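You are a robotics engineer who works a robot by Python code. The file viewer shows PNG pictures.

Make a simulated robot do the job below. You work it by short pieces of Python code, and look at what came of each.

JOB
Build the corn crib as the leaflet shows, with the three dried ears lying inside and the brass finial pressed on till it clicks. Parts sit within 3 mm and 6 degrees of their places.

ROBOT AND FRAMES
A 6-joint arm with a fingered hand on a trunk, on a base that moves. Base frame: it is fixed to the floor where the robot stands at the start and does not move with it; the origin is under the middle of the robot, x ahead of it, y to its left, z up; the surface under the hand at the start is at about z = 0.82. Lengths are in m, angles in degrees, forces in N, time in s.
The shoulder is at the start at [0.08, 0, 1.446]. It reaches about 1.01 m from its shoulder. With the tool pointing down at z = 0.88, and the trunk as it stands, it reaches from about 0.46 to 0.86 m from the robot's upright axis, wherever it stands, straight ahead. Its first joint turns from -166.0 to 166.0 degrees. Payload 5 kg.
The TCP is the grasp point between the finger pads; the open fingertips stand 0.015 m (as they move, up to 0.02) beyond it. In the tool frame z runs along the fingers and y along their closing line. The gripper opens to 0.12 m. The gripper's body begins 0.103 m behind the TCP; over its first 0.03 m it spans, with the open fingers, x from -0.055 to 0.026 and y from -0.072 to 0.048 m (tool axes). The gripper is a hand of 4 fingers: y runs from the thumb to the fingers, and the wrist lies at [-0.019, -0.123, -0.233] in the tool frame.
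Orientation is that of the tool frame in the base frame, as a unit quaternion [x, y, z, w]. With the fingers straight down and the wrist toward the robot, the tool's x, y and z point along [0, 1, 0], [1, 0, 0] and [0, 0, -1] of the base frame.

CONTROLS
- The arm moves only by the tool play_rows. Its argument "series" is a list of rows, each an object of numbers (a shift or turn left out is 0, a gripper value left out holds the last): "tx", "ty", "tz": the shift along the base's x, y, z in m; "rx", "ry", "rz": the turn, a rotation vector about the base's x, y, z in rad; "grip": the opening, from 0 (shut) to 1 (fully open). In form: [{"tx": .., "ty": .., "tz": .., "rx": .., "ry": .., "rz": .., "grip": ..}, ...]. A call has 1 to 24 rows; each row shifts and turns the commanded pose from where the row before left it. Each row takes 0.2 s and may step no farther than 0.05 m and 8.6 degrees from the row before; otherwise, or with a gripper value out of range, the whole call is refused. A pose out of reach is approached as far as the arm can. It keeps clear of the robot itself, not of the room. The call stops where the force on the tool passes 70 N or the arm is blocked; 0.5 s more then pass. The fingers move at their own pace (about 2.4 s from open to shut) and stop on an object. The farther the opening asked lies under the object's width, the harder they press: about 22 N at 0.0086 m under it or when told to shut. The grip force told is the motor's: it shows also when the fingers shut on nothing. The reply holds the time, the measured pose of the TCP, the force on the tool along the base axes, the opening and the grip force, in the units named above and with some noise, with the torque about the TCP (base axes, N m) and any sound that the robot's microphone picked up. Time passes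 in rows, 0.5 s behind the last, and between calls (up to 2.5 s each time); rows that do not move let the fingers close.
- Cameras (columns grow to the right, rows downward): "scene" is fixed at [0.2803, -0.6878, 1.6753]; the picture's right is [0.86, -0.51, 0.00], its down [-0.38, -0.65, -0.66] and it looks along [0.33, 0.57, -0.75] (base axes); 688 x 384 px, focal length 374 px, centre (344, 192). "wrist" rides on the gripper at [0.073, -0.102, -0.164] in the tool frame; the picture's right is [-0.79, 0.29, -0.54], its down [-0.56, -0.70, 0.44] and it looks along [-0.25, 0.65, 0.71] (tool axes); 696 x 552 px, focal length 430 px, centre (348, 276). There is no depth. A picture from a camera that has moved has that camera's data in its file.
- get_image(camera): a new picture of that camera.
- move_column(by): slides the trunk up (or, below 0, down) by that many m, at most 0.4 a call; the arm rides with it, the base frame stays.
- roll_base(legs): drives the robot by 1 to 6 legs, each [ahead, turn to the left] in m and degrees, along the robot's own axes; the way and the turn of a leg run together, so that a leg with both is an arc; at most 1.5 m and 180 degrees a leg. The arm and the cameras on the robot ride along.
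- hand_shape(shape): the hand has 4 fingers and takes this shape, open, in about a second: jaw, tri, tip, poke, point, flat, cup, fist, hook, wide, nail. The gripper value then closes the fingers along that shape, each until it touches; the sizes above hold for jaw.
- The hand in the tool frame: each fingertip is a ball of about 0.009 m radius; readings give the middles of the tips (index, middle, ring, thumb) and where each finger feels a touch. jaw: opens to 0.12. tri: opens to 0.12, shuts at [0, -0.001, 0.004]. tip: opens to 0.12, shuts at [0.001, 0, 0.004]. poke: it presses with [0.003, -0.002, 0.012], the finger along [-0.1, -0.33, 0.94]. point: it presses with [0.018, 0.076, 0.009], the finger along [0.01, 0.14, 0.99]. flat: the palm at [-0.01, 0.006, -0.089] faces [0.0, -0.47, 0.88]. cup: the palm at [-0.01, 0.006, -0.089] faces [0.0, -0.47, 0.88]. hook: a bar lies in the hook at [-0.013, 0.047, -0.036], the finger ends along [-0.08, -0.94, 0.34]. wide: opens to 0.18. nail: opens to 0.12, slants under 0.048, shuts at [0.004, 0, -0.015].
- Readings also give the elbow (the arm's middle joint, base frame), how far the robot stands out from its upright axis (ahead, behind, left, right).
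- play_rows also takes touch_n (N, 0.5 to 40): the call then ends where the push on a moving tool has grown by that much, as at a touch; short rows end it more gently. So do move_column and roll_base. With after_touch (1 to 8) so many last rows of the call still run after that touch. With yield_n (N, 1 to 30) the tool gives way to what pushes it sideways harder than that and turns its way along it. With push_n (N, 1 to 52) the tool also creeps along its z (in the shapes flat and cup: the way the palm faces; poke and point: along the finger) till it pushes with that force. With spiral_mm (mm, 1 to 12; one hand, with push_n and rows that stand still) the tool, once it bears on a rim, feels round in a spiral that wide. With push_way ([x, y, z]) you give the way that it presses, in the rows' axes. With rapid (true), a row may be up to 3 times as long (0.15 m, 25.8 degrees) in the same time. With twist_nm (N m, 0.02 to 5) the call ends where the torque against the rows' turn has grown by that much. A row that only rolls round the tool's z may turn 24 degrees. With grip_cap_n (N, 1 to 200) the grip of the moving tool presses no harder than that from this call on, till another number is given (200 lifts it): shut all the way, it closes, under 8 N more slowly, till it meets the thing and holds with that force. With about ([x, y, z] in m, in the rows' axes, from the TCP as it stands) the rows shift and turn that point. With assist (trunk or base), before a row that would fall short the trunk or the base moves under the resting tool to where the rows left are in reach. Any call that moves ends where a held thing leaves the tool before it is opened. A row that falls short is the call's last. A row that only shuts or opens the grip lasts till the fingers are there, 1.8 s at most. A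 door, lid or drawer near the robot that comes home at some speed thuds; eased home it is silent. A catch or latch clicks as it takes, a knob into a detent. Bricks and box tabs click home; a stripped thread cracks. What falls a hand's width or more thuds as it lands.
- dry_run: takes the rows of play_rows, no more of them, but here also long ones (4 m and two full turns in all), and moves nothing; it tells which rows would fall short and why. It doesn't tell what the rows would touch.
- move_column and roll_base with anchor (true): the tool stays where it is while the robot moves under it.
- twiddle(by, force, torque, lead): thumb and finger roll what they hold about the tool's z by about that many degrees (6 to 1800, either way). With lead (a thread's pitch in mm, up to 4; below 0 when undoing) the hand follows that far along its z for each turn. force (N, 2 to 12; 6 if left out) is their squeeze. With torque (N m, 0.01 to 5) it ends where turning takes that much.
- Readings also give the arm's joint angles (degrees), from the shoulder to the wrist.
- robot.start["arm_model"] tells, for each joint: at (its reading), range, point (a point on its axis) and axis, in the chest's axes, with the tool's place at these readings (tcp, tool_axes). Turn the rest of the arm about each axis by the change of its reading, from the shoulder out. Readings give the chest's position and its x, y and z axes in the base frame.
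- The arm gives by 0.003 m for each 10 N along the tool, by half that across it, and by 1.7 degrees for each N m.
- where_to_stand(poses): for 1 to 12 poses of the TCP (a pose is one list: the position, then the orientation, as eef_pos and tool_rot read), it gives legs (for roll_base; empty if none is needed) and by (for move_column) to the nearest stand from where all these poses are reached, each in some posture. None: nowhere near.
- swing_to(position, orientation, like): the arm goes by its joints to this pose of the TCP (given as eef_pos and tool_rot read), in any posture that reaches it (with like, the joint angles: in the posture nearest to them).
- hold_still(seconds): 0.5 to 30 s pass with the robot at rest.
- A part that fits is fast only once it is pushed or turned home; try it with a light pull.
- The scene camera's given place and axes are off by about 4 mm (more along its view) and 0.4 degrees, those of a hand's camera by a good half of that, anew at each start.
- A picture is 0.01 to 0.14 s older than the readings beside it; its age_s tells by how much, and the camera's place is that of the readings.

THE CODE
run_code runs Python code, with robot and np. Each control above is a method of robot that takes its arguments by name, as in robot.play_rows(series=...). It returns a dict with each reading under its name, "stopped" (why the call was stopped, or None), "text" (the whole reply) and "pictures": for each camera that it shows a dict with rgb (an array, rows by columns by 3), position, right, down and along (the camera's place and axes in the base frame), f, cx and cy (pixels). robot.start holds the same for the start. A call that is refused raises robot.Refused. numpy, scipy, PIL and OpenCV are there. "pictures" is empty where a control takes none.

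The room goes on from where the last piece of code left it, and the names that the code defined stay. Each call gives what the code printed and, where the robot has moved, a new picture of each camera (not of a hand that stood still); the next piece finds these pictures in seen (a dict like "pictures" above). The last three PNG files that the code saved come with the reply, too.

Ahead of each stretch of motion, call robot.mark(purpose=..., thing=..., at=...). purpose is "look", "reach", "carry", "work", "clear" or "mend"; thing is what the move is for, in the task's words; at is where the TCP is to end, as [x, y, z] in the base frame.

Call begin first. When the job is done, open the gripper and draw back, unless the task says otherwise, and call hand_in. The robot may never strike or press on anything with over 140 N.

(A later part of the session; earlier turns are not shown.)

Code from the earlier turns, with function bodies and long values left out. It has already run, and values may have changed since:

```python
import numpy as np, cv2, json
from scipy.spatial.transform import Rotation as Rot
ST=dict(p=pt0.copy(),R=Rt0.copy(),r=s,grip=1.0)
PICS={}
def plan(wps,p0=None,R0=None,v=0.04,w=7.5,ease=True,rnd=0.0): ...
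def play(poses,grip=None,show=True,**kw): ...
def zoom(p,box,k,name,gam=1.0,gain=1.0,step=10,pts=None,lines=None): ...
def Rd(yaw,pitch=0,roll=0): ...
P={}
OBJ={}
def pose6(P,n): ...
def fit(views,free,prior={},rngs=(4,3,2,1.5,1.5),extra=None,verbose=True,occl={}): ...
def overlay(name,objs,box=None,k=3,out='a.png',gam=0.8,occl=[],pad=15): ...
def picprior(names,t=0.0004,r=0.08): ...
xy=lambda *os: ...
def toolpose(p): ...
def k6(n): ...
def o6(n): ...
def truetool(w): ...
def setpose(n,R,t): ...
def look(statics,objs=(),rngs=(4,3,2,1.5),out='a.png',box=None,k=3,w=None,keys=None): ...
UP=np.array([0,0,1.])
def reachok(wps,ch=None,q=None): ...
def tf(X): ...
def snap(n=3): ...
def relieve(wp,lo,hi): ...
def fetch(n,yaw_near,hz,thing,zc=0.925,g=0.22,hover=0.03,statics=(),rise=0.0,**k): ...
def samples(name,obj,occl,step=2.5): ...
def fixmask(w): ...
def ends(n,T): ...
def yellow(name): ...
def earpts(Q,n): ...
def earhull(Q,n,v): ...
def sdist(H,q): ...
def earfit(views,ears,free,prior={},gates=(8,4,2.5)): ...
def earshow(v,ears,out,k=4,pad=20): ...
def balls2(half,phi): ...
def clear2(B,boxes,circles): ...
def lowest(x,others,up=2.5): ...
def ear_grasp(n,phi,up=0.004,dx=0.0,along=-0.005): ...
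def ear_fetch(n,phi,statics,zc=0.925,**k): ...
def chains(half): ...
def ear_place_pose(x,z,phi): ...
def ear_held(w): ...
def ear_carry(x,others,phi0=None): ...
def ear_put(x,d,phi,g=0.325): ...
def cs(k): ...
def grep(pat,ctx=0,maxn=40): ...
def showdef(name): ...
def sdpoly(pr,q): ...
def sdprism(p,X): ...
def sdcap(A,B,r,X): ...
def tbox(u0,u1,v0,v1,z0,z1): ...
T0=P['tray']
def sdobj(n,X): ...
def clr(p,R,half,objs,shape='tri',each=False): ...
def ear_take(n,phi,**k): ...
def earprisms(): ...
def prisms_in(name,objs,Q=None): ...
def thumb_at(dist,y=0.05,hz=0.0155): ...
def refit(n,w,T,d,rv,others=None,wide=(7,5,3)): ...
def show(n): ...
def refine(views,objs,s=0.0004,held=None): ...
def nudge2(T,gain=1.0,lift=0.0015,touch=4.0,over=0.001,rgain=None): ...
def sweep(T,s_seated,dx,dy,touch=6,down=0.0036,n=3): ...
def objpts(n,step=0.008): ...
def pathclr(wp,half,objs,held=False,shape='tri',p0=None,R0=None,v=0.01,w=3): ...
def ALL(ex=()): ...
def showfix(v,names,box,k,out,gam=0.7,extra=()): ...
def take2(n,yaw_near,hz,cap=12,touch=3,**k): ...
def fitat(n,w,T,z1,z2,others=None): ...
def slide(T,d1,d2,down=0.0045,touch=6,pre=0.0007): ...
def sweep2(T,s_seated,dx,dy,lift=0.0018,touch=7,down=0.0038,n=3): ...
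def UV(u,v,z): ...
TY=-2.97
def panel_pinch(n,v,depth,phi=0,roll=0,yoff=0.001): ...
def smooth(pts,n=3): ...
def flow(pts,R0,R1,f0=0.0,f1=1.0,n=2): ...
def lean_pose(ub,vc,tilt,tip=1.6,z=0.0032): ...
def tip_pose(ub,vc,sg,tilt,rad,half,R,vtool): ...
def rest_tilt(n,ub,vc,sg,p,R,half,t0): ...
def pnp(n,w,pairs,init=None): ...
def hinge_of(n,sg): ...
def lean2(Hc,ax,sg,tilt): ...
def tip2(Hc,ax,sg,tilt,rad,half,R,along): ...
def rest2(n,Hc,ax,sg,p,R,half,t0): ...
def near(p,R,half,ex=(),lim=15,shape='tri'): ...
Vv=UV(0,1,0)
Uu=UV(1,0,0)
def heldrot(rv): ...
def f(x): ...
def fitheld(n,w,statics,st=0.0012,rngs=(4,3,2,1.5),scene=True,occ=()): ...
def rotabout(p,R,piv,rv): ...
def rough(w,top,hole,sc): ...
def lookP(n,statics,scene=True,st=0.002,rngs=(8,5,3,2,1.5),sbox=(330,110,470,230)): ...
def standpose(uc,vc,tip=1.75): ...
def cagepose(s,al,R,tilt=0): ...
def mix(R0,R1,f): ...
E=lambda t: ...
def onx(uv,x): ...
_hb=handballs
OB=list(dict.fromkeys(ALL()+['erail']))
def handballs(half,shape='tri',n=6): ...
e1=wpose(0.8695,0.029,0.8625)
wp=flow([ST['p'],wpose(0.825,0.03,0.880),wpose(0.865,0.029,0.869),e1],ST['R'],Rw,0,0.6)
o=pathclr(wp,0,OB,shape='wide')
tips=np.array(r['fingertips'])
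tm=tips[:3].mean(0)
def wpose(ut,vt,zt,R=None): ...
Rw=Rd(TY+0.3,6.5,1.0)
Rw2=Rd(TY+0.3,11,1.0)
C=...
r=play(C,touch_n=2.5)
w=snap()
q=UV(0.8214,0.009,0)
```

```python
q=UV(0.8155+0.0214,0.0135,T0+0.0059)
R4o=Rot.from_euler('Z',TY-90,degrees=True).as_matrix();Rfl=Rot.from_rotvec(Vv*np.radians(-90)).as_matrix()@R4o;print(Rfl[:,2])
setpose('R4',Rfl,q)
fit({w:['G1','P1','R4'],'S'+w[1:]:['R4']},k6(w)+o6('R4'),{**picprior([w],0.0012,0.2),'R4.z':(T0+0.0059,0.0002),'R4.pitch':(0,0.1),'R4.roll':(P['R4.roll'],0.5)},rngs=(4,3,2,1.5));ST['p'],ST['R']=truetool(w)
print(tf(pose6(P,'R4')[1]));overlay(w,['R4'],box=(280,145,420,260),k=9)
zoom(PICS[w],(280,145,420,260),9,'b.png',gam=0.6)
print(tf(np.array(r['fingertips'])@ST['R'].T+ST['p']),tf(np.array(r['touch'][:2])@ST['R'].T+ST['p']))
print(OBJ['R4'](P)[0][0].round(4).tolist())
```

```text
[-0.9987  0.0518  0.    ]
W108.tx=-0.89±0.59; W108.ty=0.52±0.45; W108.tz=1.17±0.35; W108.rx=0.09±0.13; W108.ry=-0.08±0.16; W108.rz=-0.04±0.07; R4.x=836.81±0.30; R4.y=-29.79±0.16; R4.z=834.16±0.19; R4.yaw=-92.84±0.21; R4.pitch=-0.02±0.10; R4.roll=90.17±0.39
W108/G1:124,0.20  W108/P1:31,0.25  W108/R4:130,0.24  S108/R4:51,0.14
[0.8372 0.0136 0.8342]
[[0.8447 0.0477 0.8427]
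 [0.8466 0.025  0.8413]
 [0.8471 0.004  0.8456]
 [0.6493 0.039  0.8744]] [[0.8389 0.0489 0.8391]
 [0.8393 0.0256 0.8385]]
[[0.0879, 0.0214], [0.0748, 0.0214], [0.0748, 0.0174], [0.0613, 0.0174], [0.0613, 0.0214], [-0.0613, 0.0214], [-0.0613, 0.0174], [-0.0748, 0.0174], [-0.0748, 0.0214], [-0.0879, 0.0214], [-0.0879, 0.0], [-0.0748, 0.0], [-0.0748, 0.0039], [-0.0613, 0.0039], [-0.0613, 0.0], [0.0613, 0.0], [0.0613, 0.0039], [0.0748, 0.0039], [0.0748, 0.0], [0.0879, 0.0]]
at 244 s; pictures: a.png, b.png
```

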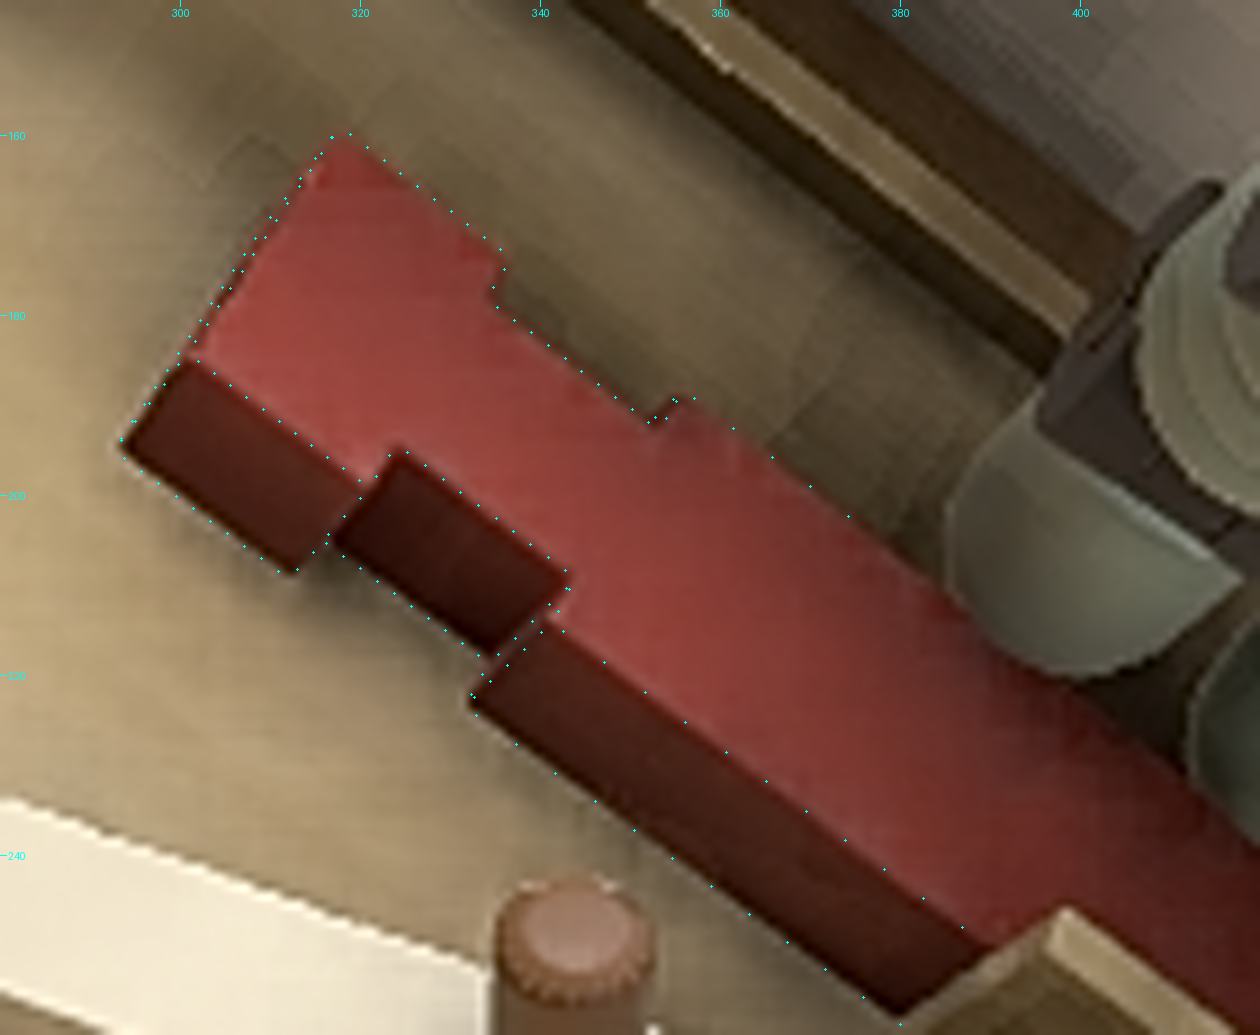

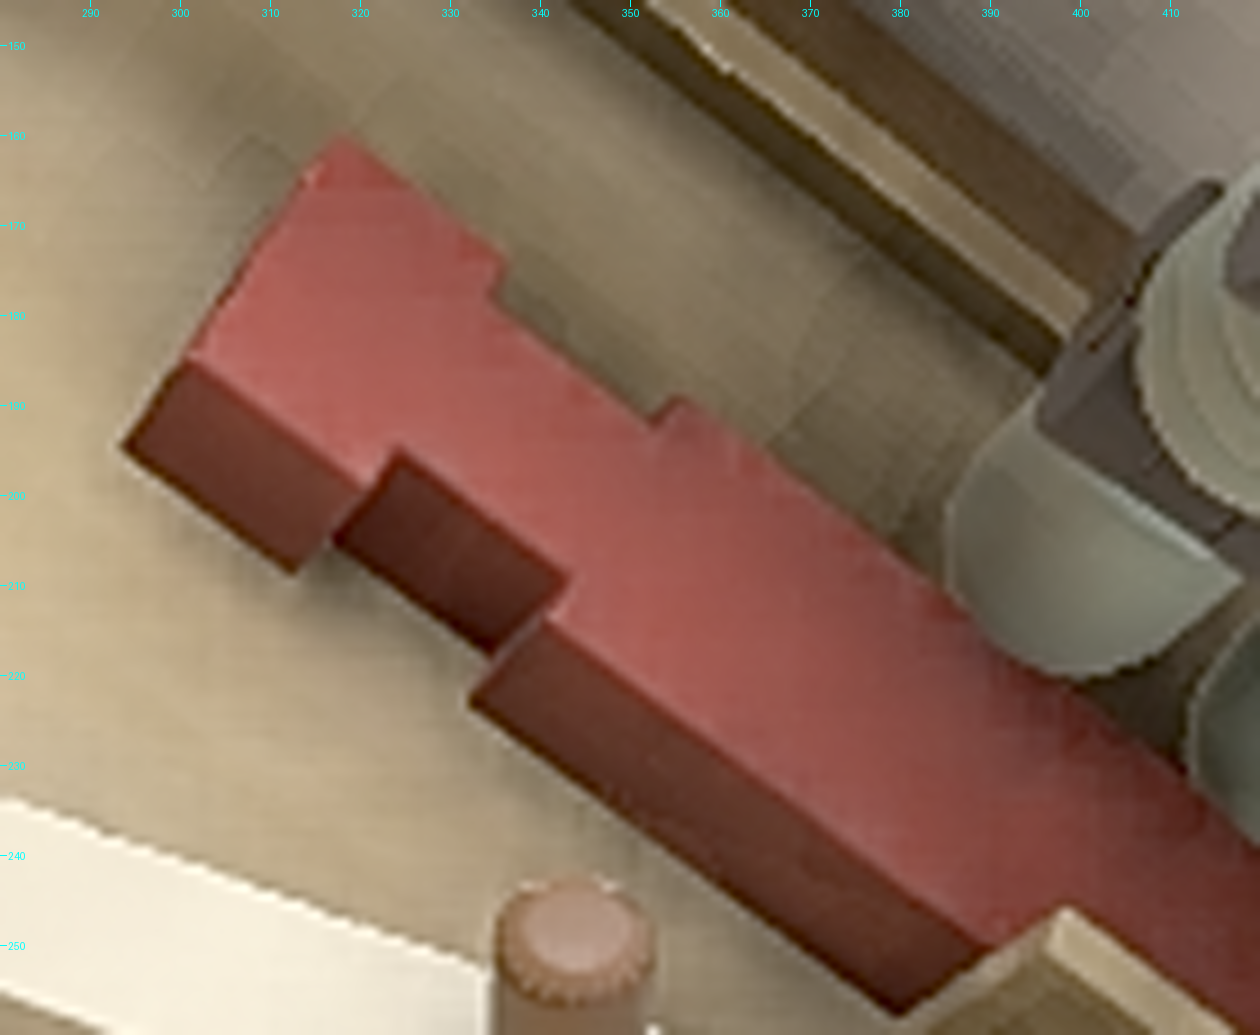

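```python
R0=ST['R'].copy();t0=ST['p']+R0@tm;R1=Rd(TY+0.3,9.5,-0.3);print(tf(t0))
C=[]
for f_ in(0.1,0.3,0.55,0.8,1):
    R=mix(R0,R1,f_);C.append((t0-Vv*0.015*f_-UP*0.0017*f_-R@tm,R))
robot.mark(purpose='mend',thing='red log (tipped on its side; stood up against the holder)',at=(t0-Vv*0.015+UP*0.016-Uu*0.01-R1@tm).tolist())
r=play(C,push_n=2.5,push_way=(-Uu).tolist());print(r['text'][-400:])
def lookR4(init=None,box=(250,120,470,300),prior={}):
    w=snap();fit({w:['G1','P1']},k6(w),picprior([w],0.0012,0.2),rngs=(5,3,2),verbose=False)
    if init is not None: setpose('R4',*init)
    fit({w:['G1','P1','R4'],'S'+w[1:]:['R4']},k6(w)+o6('R4'),{**picprior([w],0.0012,0.2),'R4.pitch':(0,0.5),**prior},rngs=(7,5,3,2,1.5));ST['p'],ST['R']=truetool(w)
    overlay(w,['R4'],box=box,k=6);print('log',tf(pose6(P,'R4')[1]),'tips',tf(np.array(ST['r']['fingertips'])[:3]@ST['R'].T+ST['p']).round(4).tolist());return w
Rr,tr=pose6(P,'R4');w=lookR4((Rr,tr-Vv*0.013))
```

```text
[0.8461 0.0258 0.8433]
t=245.4 p=[0.7457, -0.0137, 0.8387] F=[3.8, 2.2, -0.2] T=[-0.02, -0.04, 0.21] w=0.1794 gf=0.0 q=[3.4, 19.3, 0.0, 79.7, 0.6, -72.2, -1.2] stop=None | touch: [[0.008, 0.0924, -0.0183], [-0.0138, 0.0911, -0.0164], -, -] ; joints allow a turn about the tool's z of: [90.0, -80.0]

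joint angles: [3.4, 19.3, 0.0, 79.7, 0.6, -72.2, -1.2]
elbow: [0.3214, -0.0095, 1.0726]
joints allow a turn about the tool's z of: [90.0, -80.0]
trunk travel left (down, up): [-0.725, 0.115]
robot x, y, heading: [0.0779, 0.0021, 0.1]
stands out: [0.794, 0.296, 0.338, 0.338]
chest position: [0.073, 0.0014, 1.4457]
chest axes: [[1.0, 0.0009, -0.0006], [-0.0009, 1.0, -0.0001], [0.0006, 0.0001, 1.0]]
W109 [ 0.7458 -0.0129  0.8389] [-2.28 10.01  0.07]
W109.tx=-1.58±0.59; W109.ty=0.20±0.42; W109.tz=2.16±0.29; W109.rx=0.12±0.12; W109.ry=-0.09±0.16; W109.rz=-0.07±0.07; R4.x=837.78±1.13; R4.y=-44.03±0.27; R4.z=831.39±1.50; R4.yaw=-93.76±0.41; R4.pitch=-0.10±0.44; R4.roll=90.76±1.00
W109/G1:123,0.17  W109/P1:34,0.13  W109/R4:89,0.35  S109/R4:44,0.25
log [ 0.8389 -0.0006  0.8314] tips [[0.8468, 0.0354, 0.838], [0.8472, 0.0135, 0.837], [0.8489, -0.0076, 0.8419]]
at 245 s; pictures: scene, wrist, a.png
```

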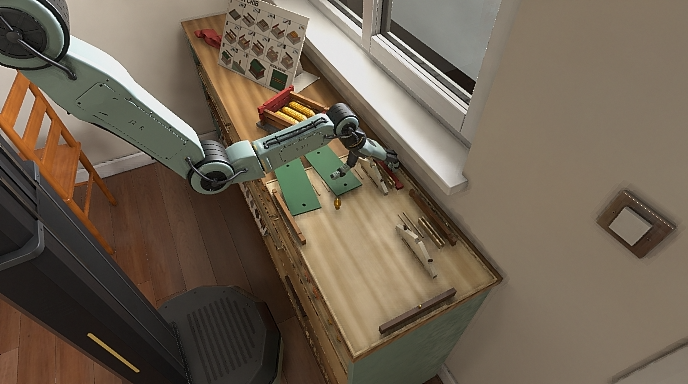

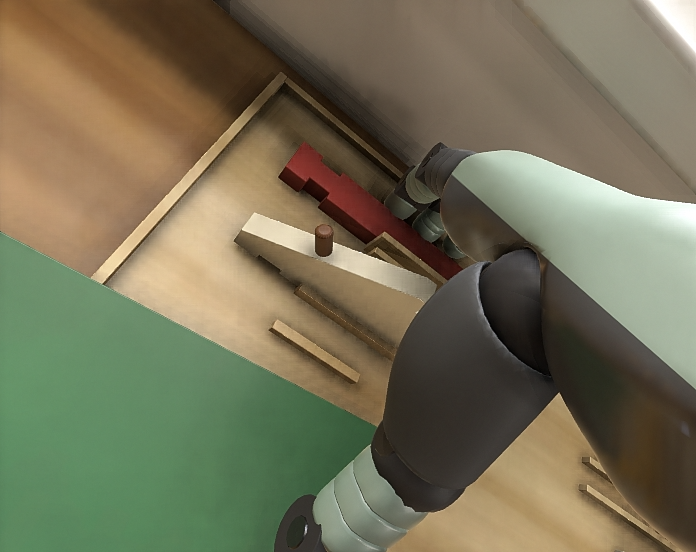

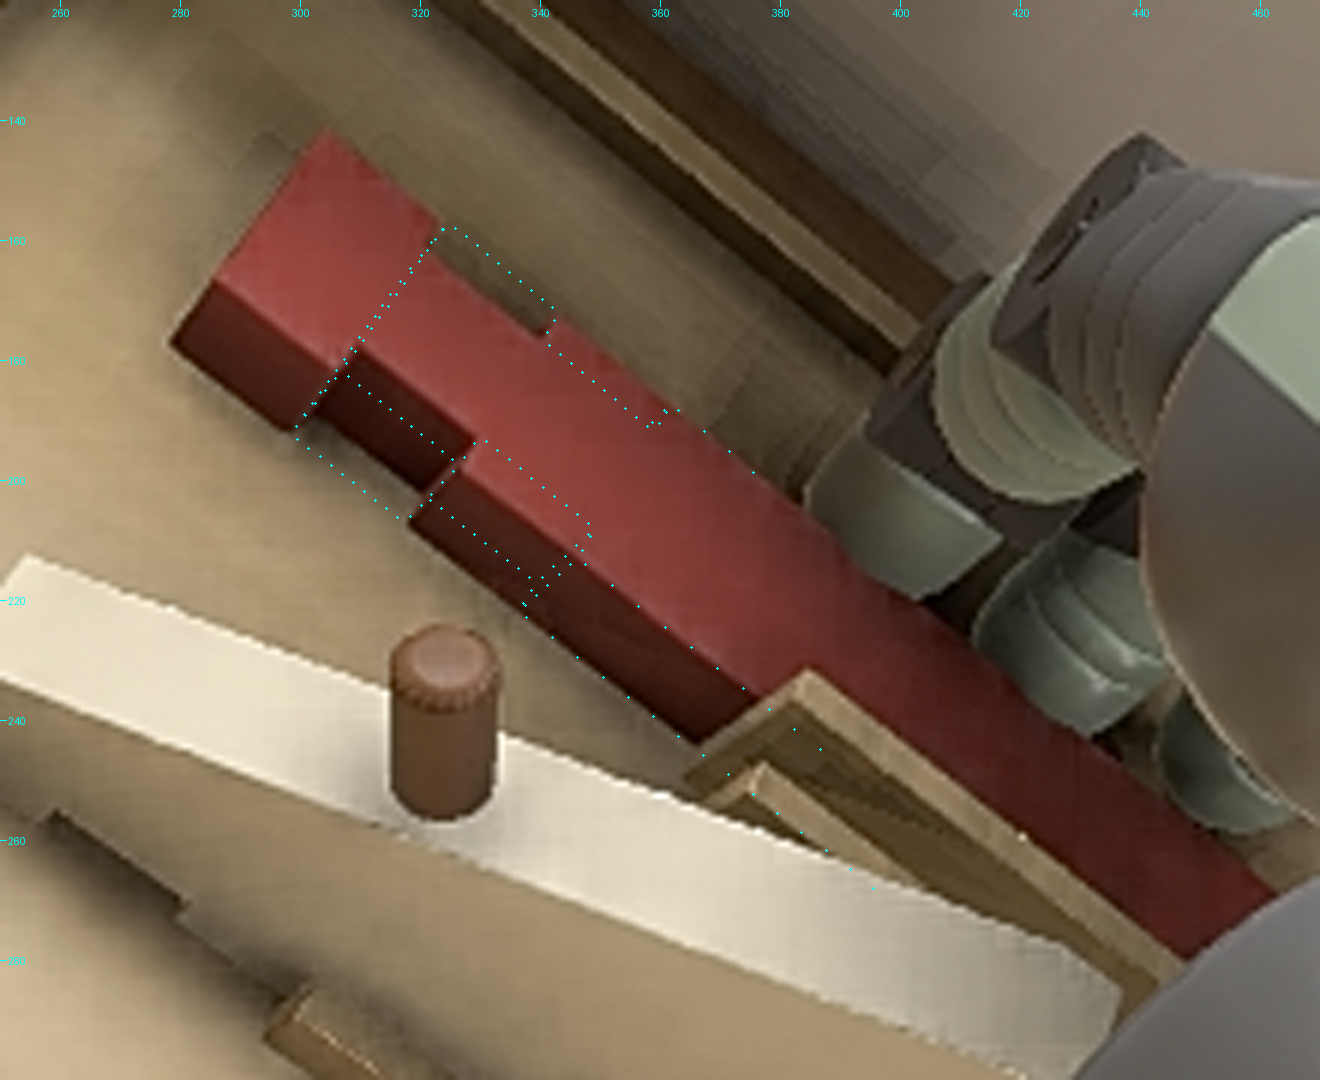

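```python
setpose('R4',Rr,tr);p,R=toolpose(PICS[w]);print(tf(p+R@tm))
ST['p'],ST['R']=p,R
def ballpath(th,s0=10.5):
    a=np.radians(th);s=s0-9*a
    if s>=0: return np.array([30.4*np.cos(a)-(s-11.8)*np.sin(a),11.8+30.4*np.sin(a)+(s-11.8)*np.cos(a)])
    a0=s0/9;return np.array([21.4*np.cos(a)+11.8*np.sin(a)+9*np.cos(a0),11.8+21.4*np.sin(a)-11.8*np.cos(a)+9*np.sin(a0)])
pS=p.copy();b0=ballpath(0)
def pv(th): d=(ballpath(th)-b0)/1000;return pS+Uu*d[0]+UP*d[1]
C=[(pv(t),R) for t in(3,8,14,20,26,32,38,43,47)]
print([(ballpath(t)).round(1).tolist() for t in(0,20,47,60,70,78)],near(pv(78),R,0,['R4'],14,'wide'))
r=play(C,push_n=3.0,push_way=(-Uu).tolist())
def tilted(th,Ah=None,v=0.0136):
    a=np.radians(th);Ah=0.0118 if Ah is None else Ah
    Rn=Rot.from_rotvec(Vv*np.radians(-th)).as_matrix()@Rfl
    return Rn,UV(0.8158+0.0214*np.cos(a)+0.0059*np.sin(a),v,T0+Ah+0.0214*np.sin(a)-0.0059*np.cos(a))
w=snap();fit({w:['G1','P1']},k6(w),picprior([w],0.0012,0.2),rngs=(5,3,2),verbose=False)
setpose('R4',*tilted(47));overlay(w,['R4'],box=(250,120,470,300),k=6);print(tf(np.array(ST['r']['fingertips'])[:3]@truetool(w)[1].T+truetool(w)[0]))
```

```text
[0.847  0.0129 0.8419]
[[30.4, 10.5], [30.1, 18.0], [27.1, 28.1], [24.5, 32.8], [21.9, 36.1], [19.5, 38.6]] {'hold1': 12.9}
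t=247.7 p=[0.7413, -0.0159, 0.8559] F=[0.2, 0.0, -0.3] T=[-0.04, -0.02, 0.01] w=0.1795 gf=0.1 q=[3.3, 19.2, 0.0, 82.9, -0.1, -75.5, -0.8] stop=None | joints allow a turn about the tool's z of: [100.0, -80.0]
W110 [ 0.7421 -0.0151  0.856 ] [-2.76 10.25 -0.54]
[[ 0.8423  0.0343  0.8551]
 [ 0.844   0.0116  0.855 ]
 [ 0.8453 -0.0099  0.8593]]
at 248 s; pictures: scene, wrist, a.png
```

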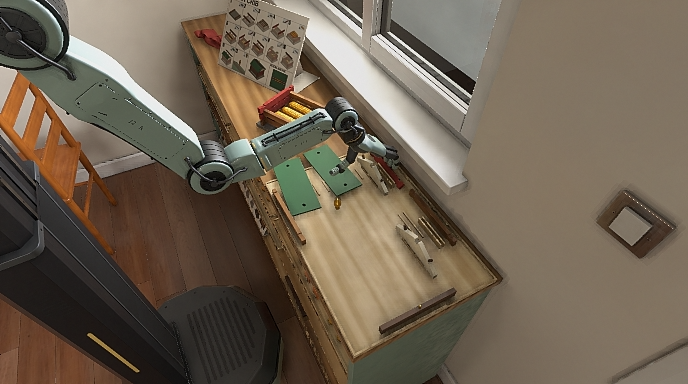

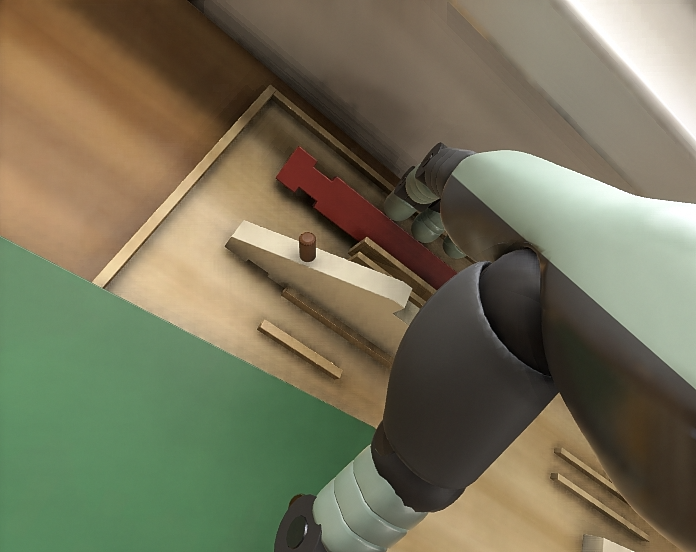

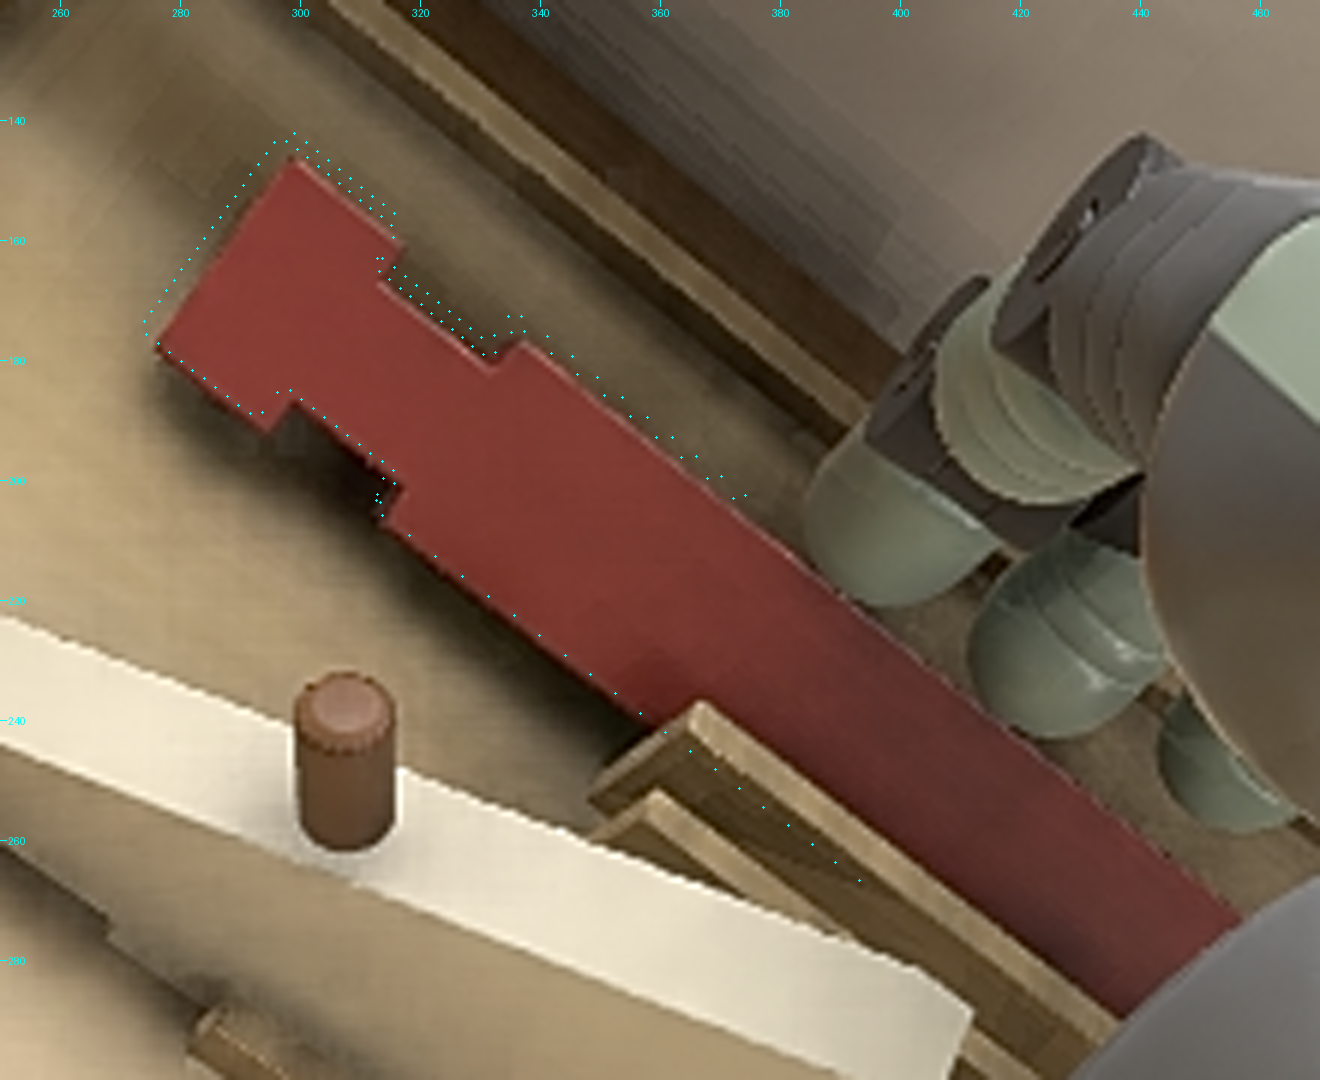

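```python
setpose('R4',*tilted(45,0.0095))
def xsec():
    Rn,tn=pose6(P,'R4');o={}
    for nm,(y,z) in dict(K=(-1,0),Kt=(1,0),A=(1,1),B=(-1,1)).items():
        q=tf(tn+Rn@np.array([0,y*P['w']/2*np.sign((Rfl@[0,1,0])[2]),z*P['h']]));o[nm]=(round(1000*(q[0]-0.8158),1),round(1000*(q[2]-T0),1))
    return o
def exw(Q):
    Rn,tn=pose6(Q,'R4');q=tf(tn+Rn@np.array([0,P['w']/2*np.sign((Rfl@[0,1,0])[2]),P['h']]))
    return np.array([(q[0]-0.8158)/0.0003,(tf(tn)[1]-0.0136)/0.001])
fit({w:['G1','P1','R4'],'S'+w[1:]:['R4']},k6(w)+o6('R4'),{**picprior([w],0.0012,0.2),'R4.pitch':(0,0.5)},rngs=(5,3,2,1.5),extra=exw)
p,R=truetool(w);print(xsec(),[(round(1000*(q[0]-0.8158),1),round(1000*(q[2]-T0),1)) for q in tf(np.array(ST['r']['fingertips'])[:3]@R.T+p)])
overlay(w,['R4'],box=(250,120,470,300),k=6);overlay('S'+w[1:],['R4'],box=(360,135,420,200),k=14,out='b.png');print(r['text'][:700])
```

```text
W110.tx=-1.75±0.62; W110.ty=-0.04±0.45; W110.tz=1.81±0.31; W110.rx=0.19±0.12; W110.ry=-0.11±0.16; W110.rz=-0.10±0.06; R4.x=835.83±0.58; R4.y=-31.39±0.18; R4.z=847.84±1.27; R4.yaw=-92.92±0.41; R4.pitch=0.03±0.44; R4.roll=127.90±3.83
W110/G1:135,0.19  W110/P1:36,0.18  W110/R4:87,0.16  S110/R4:48,0.22
{'K': (np.float64(24.2), np.float64(14.9)), 'Kt': (np.float64(16.9), np.float64(24.2)), 'A': (np.float64(0.1), np.float64(11.0)), 'B': (np.float64(7.3), np.float64(1.7))} [(np.float64(26.5), np.float64(26.7)), (np.float64(28.2), np.float64(26.6)), (np.float64(29.5), np.float64(31.0))]
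t: 247.7
eef_pos: [0.7413, -0.0159, 0.8559]
tool_rot: [0.719, 0.689, -0.065, -0.063]
contact_force: [0.2, 0.0, -0.3]
wrist_torque: [-0.04, -0.02, 0.01]
gripper_width: 0.1795
gripper_force: 0.1
shape: wide
fingertips: [[0.0085, 0.0979, -0.0191], [-0.0142, 0.0994, -0.0191], [-0.0358, 0.0997, -0.0234], [0.0003, -0.0999, -0.0188]]
joint angles: [3.3, 19.2, 0.0, 82.9, -0.1, -75.5, -0.8]
elbow: [0.3205, -0.0087, 1.0721]
joints allow a turn about the tool's z of: [100.0, -80.0]
trunk travel left (down, up): [-0.725, 0.115]
robot x, y, heading: [0.0779, 0.0021, 0.0]
stands out: [0.79, 0.296, 0.338, 0.338]
chest position: [0.0722, 0.0006, 1.4458]
chest axes: [[1.0, 0.0008, 0.0], [-0.0008, 1.0, -0.000
at 248 s; pictures: a.png, b.png
```

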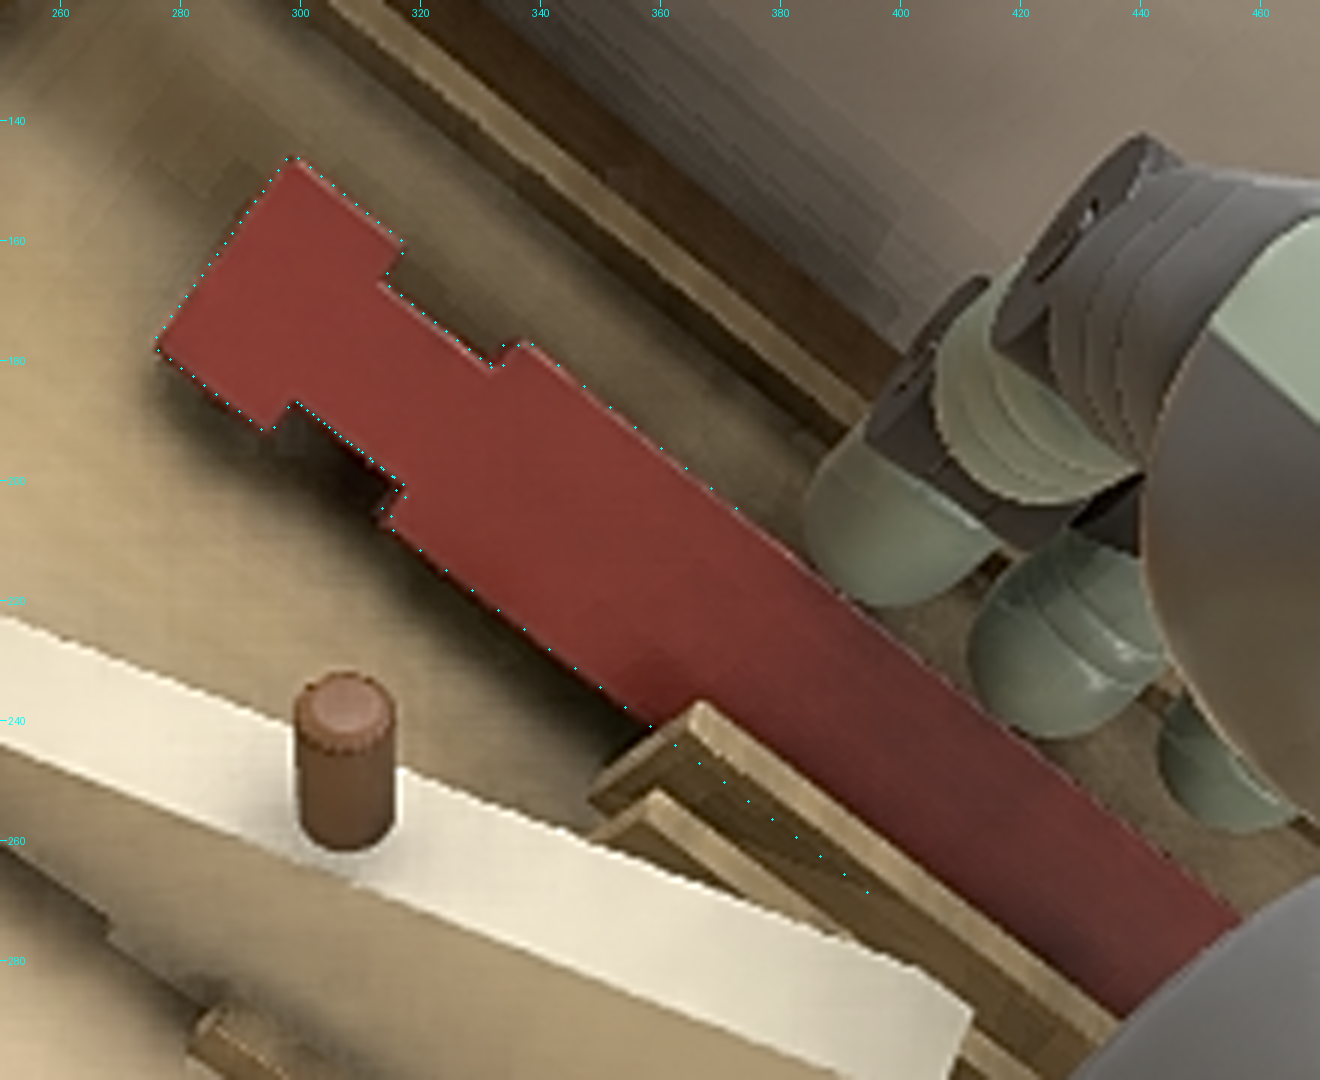

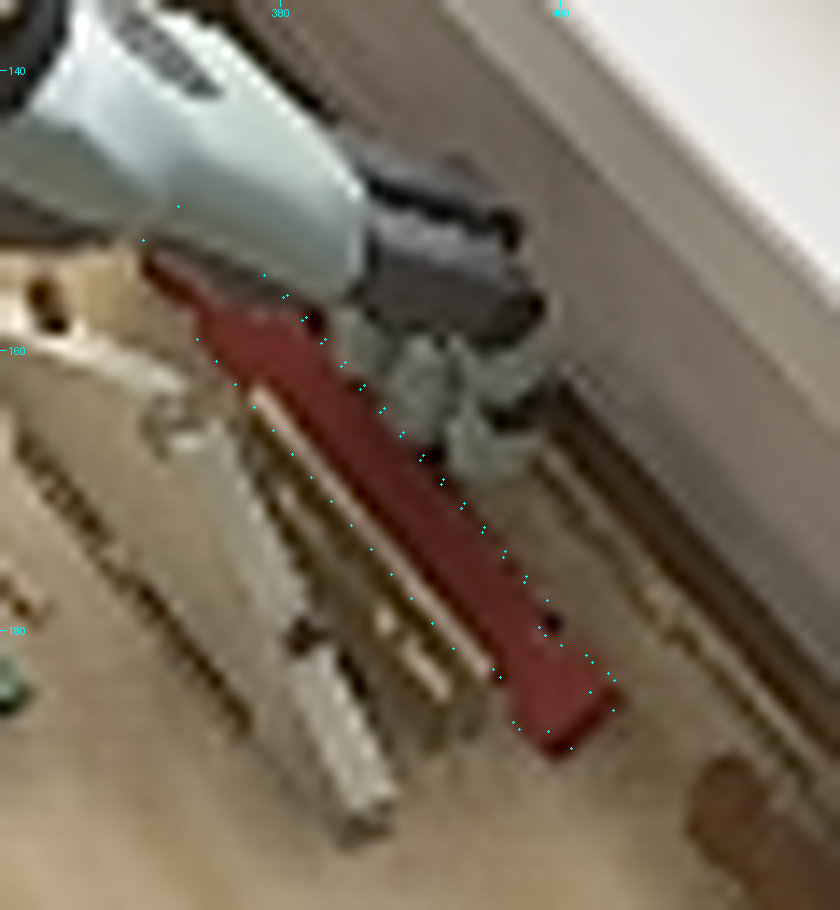

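```python
p,R=toolpose(PICS[w]);ST['p'],ST['R']=p,R
C=[(p+Uu*dx/1000+UP*dy/1000,R) for dx,dy in((-1.5,0),(-3,1.0),(-4.5,2.0),(-6,2.4),(-7.8,2.6),(-9.8,2.7),(-12,2.8),(-14,2.8))]
r=play(C,touch_n=9)
w=snap();fit({w:['G1','P1']},k6(w),picprior([w],0.0012,0.2),rngs=(5,3,2),verbose=False)
setpose('R4',*tilted(89.9,0.0));overlay(w,['R4'],box=(250,120,470,300),k=6);p,R=truetool(w)
print([(round(1000*(q[0]-0.8158),1),round(1000*(q[2]-T0),1)) for q in tf(np.array(ST['r']['fingertips'])[:3]@R.T+p)])
overlay('S'+w[1:],['R4'],box=(360,135,420,200),k=14,out='b.png')
```

```text
t=249.6 p=[0.7287, -0.014, 0.8584] F=[0.5, 0.1, 1.1] T=[-0.02, -0.01, 0.0] w=0.1795 gf=0.1 q=[3.3, 17.3, 0.0, 86.3, 0.0, -76.9, -0.8] stop=None | touch: [-, [-0.0107, 0.102, -0.0107], -, -] ; joints allow a turn about the tool's z of: [110.0, -90.0]
W111 [ 0.7283 -0.0134  0.8591] [-2.78 10.29 -0.42]
[(np.float64(13.1), np.float64(30.8)), (np.float64(14.7), np.float64(30.7)), (np.float64(15.9), np.float64(35.0))]
at 250 s; pictures: scene, wrist, a.png, b.png
```

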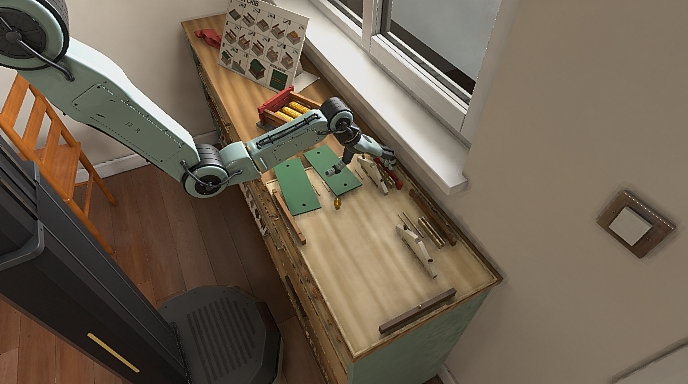

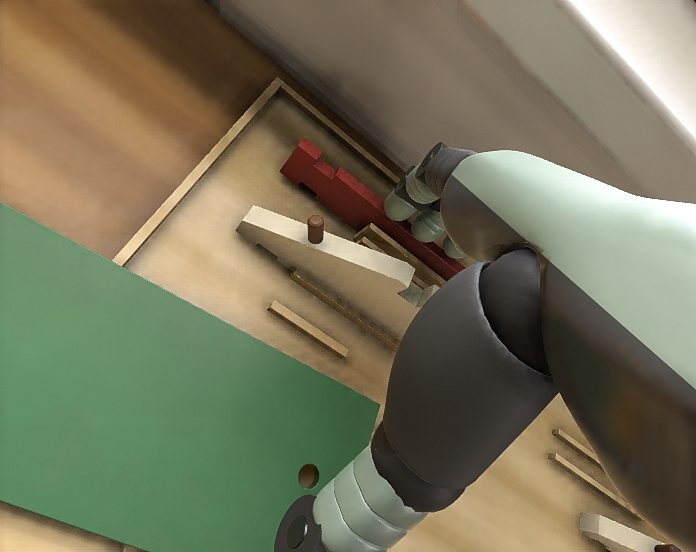

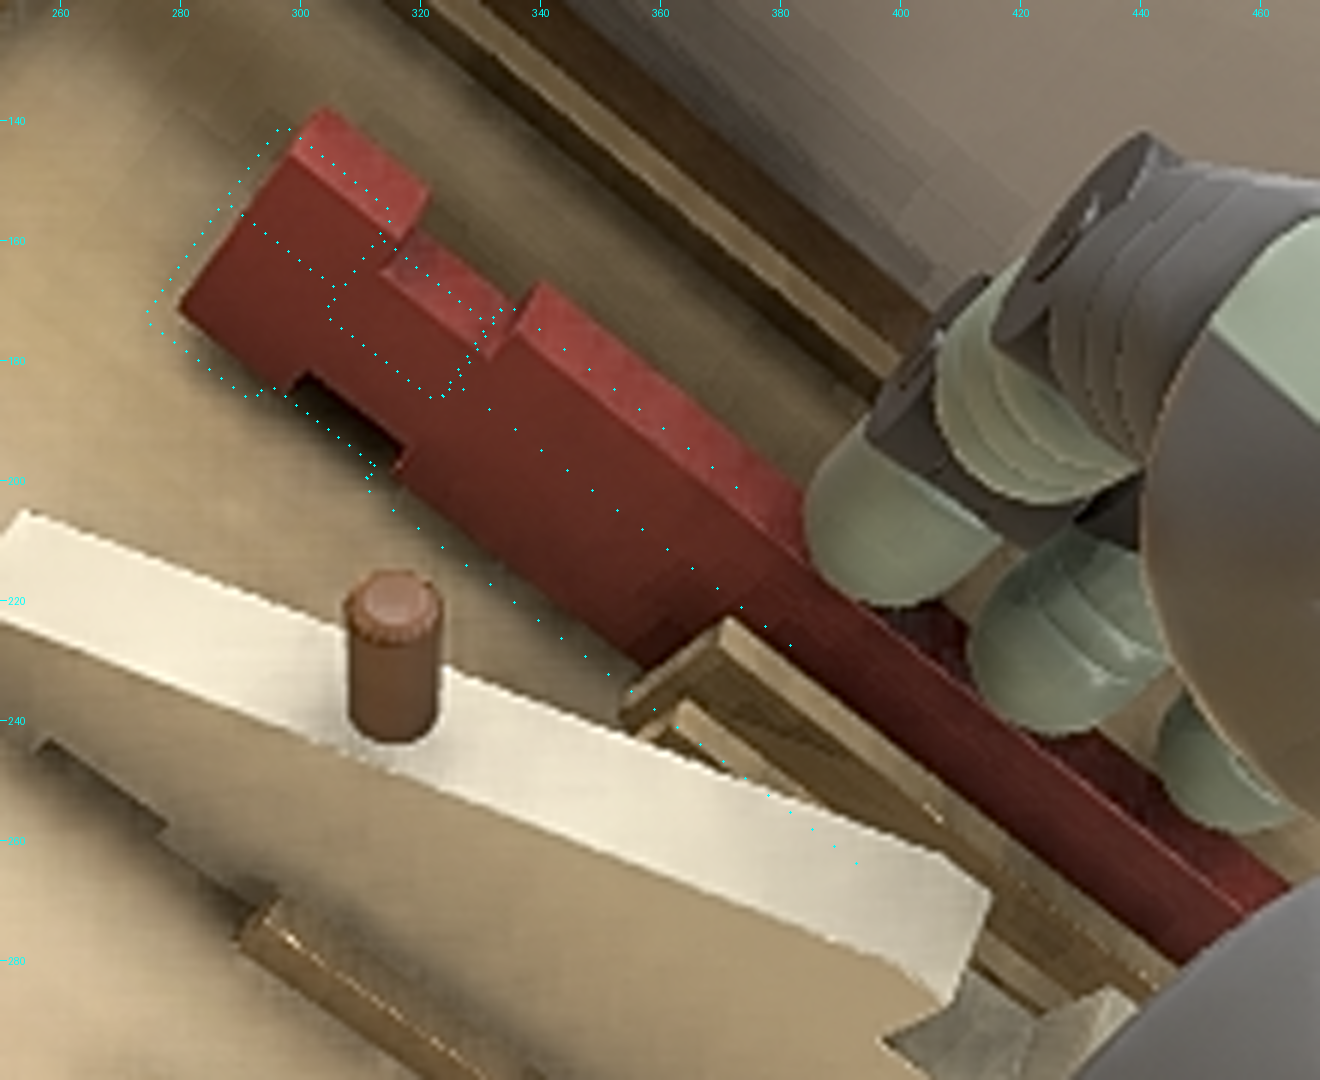

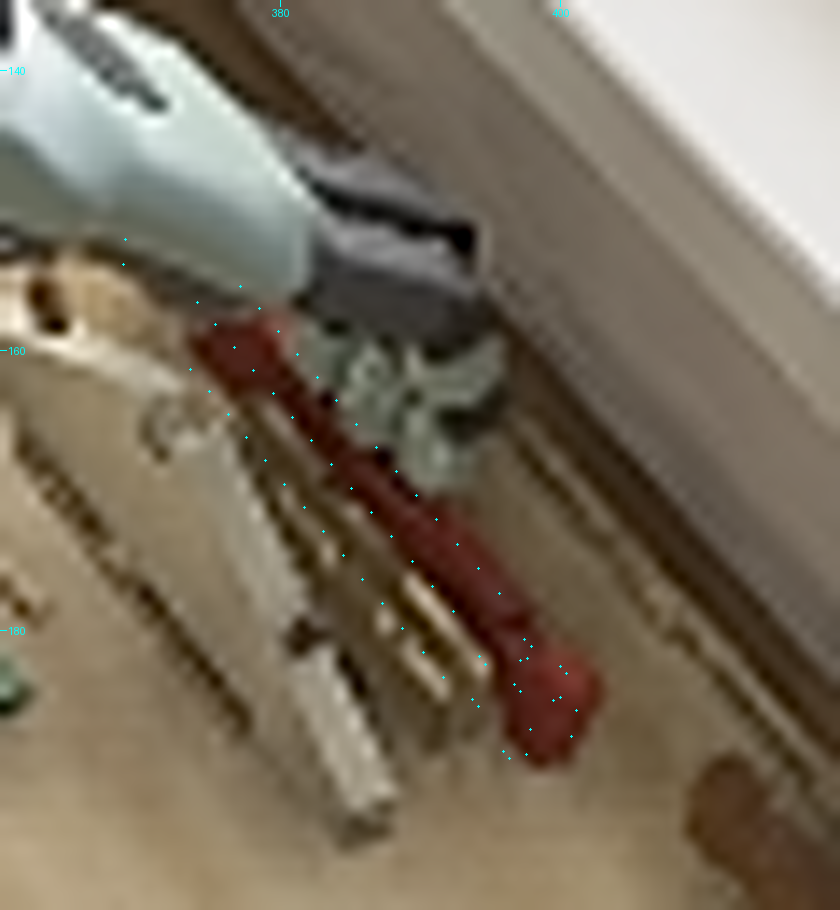

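```python
for th_ in(58,72):
    setpose('R4',*tilted(th_,0.0118*np.cos(np.radians(th_)),0.012))
    def exw(Q):
        Rn,tn=pose6(Q,'R4');sg=np.sign((Rfl@[0,1,0])[2]);q=tf(tn+Rn@np.array([0,P['w']/2*sg,P['h']]));b=tf(tn+Rn@np.array([0,-P['w']/2*sg,P['h']]))
        return np.array([(q[0]-0.8158)/0.001,(b[2]-T0)/0.0005])
    fit({w:['G1','P1','R4'],'S'+w[1:]:['R4']},k6(w)+o6('R4'),{**picprior([w],0.0012,0.2),'R4.pitch':(0,0.5)},rngs=(5,3,2,1.5),extra=exw)
    print(xsec(),tf(pose6(P,'R4')[1]))
p,R=truetool(w);print([(round(1000*(q[0]-0.8158),1),round(1000*(q[2]-T0),1)) for q in tf(np.array(ST['r']['fingertips'][:3]+[ST['r']['touch'][1]])@R.T+p)])
overlay(w,['R4'],box=(250,120,470,300),k=6)
```

```text
W111.tx=-0.01±0.55; W111.ty=-0.11±0.44; W111.tz=1.58±0.19; W111.rx=0.12±0.11; W111.ry=-0.08±0.14; W111.rz=-0.08±0.06; R4.x=828.94±0.44; R4.y=-31.25±0.17; R4.z=850.20±0.44; R4.yaw=-92.90±0.40; R4.pitch=-0.05±0.41; R4.roll=155.80±1.43
W111/G1:134,0.11  W111/P1:61,0.17  W111/R4:106,0.24  S111/R4:48,0.44
{'K': (np.float64(19.0), np.float64(19.5)), 'Kt': (np.float64(8.3), np.float64(24.3)), 'A': (np.float64(-0.5), np.float64(4.8)), 'B': (np.float64(10.3), np.float64(-0.0))} [0.8294 0.0117 0.8502]
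W111.tx=-0.03±0.55; W111.ty=-0.11±0.44; W111.tz=1.56±0.19; W111.rx=0.12±0.11; W111.ry=-0.08±0.14; W111.rz=-0.07±0.06; R4.x=827.99±0.39; R4.y=-31.22±0.17; R4.z=850.42±0.43; R4.yaw=-93.04±0.38; R4.pitch=-0.10±0.40; R4.roll=160.86±0.64
W111/G1:134,0.11  W111/P1:61,0.17  W111/R4:113,0.12  S111/R4:48,0.29
{'K': (np.float64(18.3), np.float64(20.2)), 'Kt': (np.float64(7.1), np.float64(24.0)), 'A': (np.float64(0.1), np.float64(3.8)), 'B': (np.float64(11.3), np.float64(-0.0))} [0.8285 0.0117 0.8504]
[(np.float64(13.0), np.float64(30.8)), (np.float64(14.7), np.float64(30.7)), (np.float64(15.9), np.float64(35.0)), (np.float64(15.7), np.float64(21.9))]
at 250 s; pictures: a.png
```

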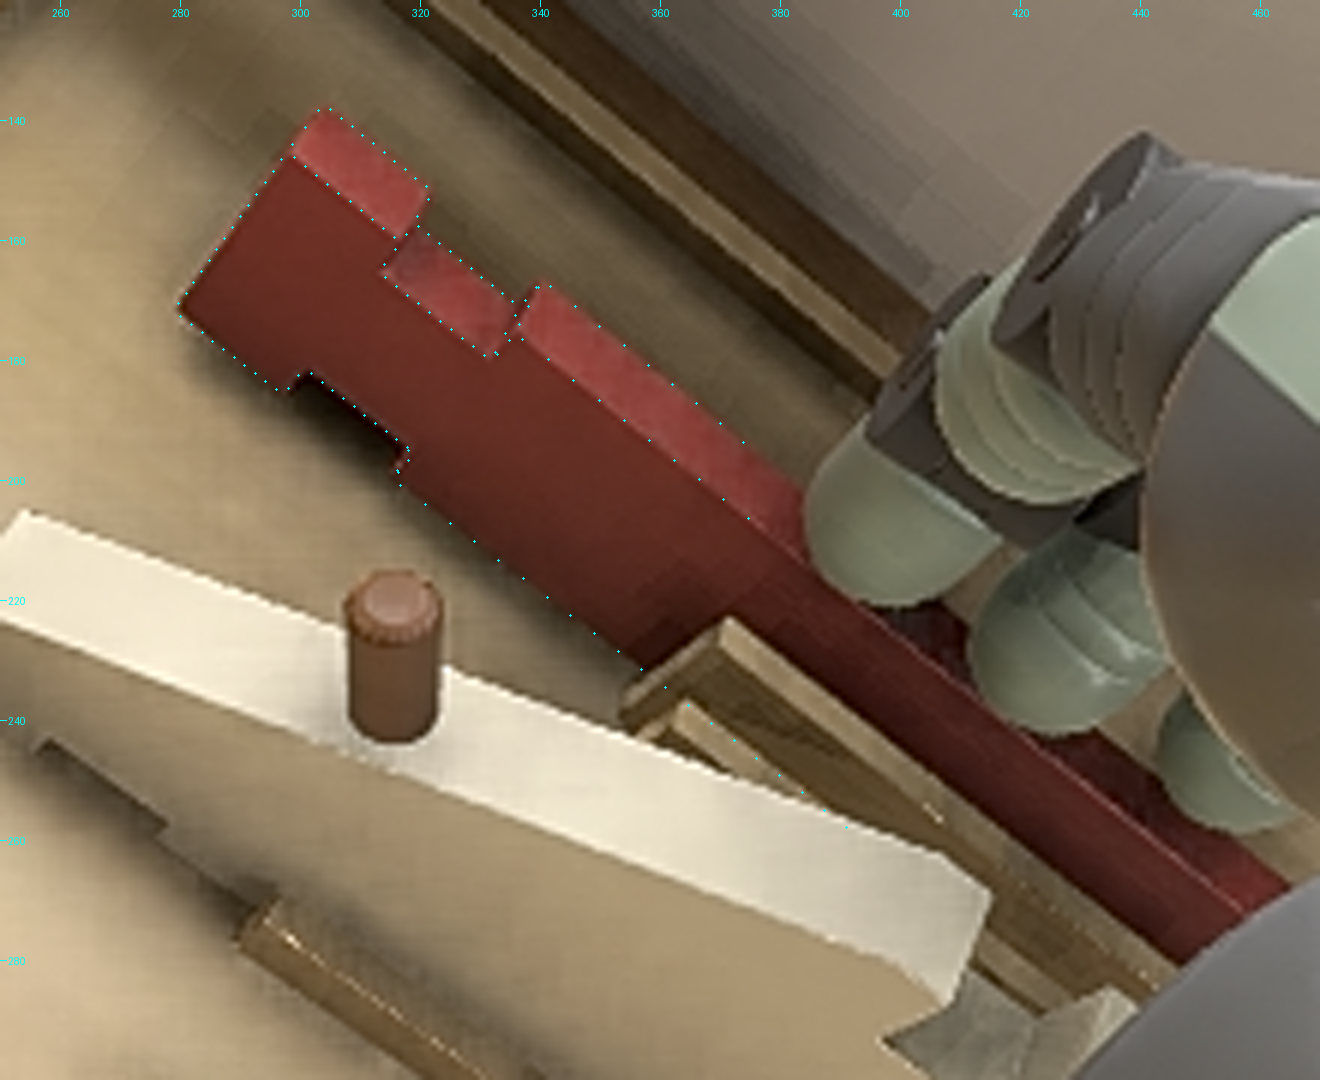

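```python
p,R=toolpose(PICS[w]);ST['p'],ST['R']=p,R
C=[(p+Uu*dx/1000+UP*dy/1000,R) for dx,dy in((1,1.8),(7,1.5),(13,-1.5),(16.5,-6.5),(16.5,-10.5),(13.5,-11.5),(10,-12),(7,-12),(5,-12))]
r=play(C,touch_n=3)
w=snap();fit({w:['G1','P1']},k6(w),picprior([w],0.0012,0.2),rngs=(5,3,2),verbose=False)
q=UV(0.8217,0.0117,T0);setpose('R4',R4o,q)
fit({w:['G1','P1','R4'],'S'+w[1:]:['R4']},k6(w)+xy('R4')+['R4.roll'],{**picprior([w],0.0012,0.2)},rngs=(5,3,2,1.5));print(tf(pose6(P,'R4')[1]))
overlay(w,['R4'],box=(250,120,470,300),k=6);p,R=truetool(w);ST['p'],ST['R']=p,R
print([(round(1000*(q[0]-0.8158),1),round(1000*(q[2]-T0),1)) for q in tf(np.array(ST['r']['fingertips'])[:3]@R.T+p)])
showdef('grasp_pose')
```

```text
t=252.4 p=[0.7344, -0.0145, 0.8477] F=[2.2, 0.4, 0.0] T=[0.01, -0.06, -0.04] w=0.1792 gf=0.0 q=[3.3, 18.0, 0.0, 83.2, -0.1, -74.6, -0.8] stop=stopped in row 9: the force on the tool changed by as much as was asked; the commanded pose now lies on the row's line, as far along as the tool got | touch: [[0.0076, 0.0914, -0.0191], [-0.0141, 0.0916, -0.0169], -, -] ; joints allow a turn about the tool's z of: [100.0, -80.0] ; stopped in row 9: the force on the tool changed by as much as was asked; the commanded pose now lies on the row's line, as far along as the tool got
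W112 [ 0.7351 -0.0135  0.8481] [-2.68 10.22 -0.42]
W112.tx=-0.66±0.53; W112.ty=-0.10±0.44; W112.tz=2.01±0.22; W112.rx=0.04±0.12; W112.ry=-0.13±0.14; W112.rz=-0.01±0.07; R4.x=822.07±0.28; R4.y=-30.76±0.15; R4.yaw=-93.09±0.20; R4.roll=1.91±0.49
W112/G1:124,0.12  W112/P1:47,0.25  W112/R4:121,0.24  S112/R4:58,0.25
[0.8226 0.0119 0.8283]
[(np.float64(20.7), np.float64(18.5)), (np.float64(21.9), np.float64(18.1)), (np.float64(22.3), np.float64(23.1))]
# grasp_pose code30 def grasp_pose(n,yaw_near,hz,along=0.0,dyaw=2.5,pitch=0.0,yoff=0.0017):
    R,t=pose6(P,n);yaw=P[n+'.yaw']+90
    if abs(wrap(yaw-yaw_near))>90: yaw+=180
    Rt=Rd(wrap(yaw+dyaw),pitch);ax=Rd(wrap(yaw))[:,0]
    return t+UP*(hz-0.0045)+ax*along+Rt@np.array([0.0005,yoff,-0.0045]),Rt
at 252 s; pictures: scene, wrist, a.png
```

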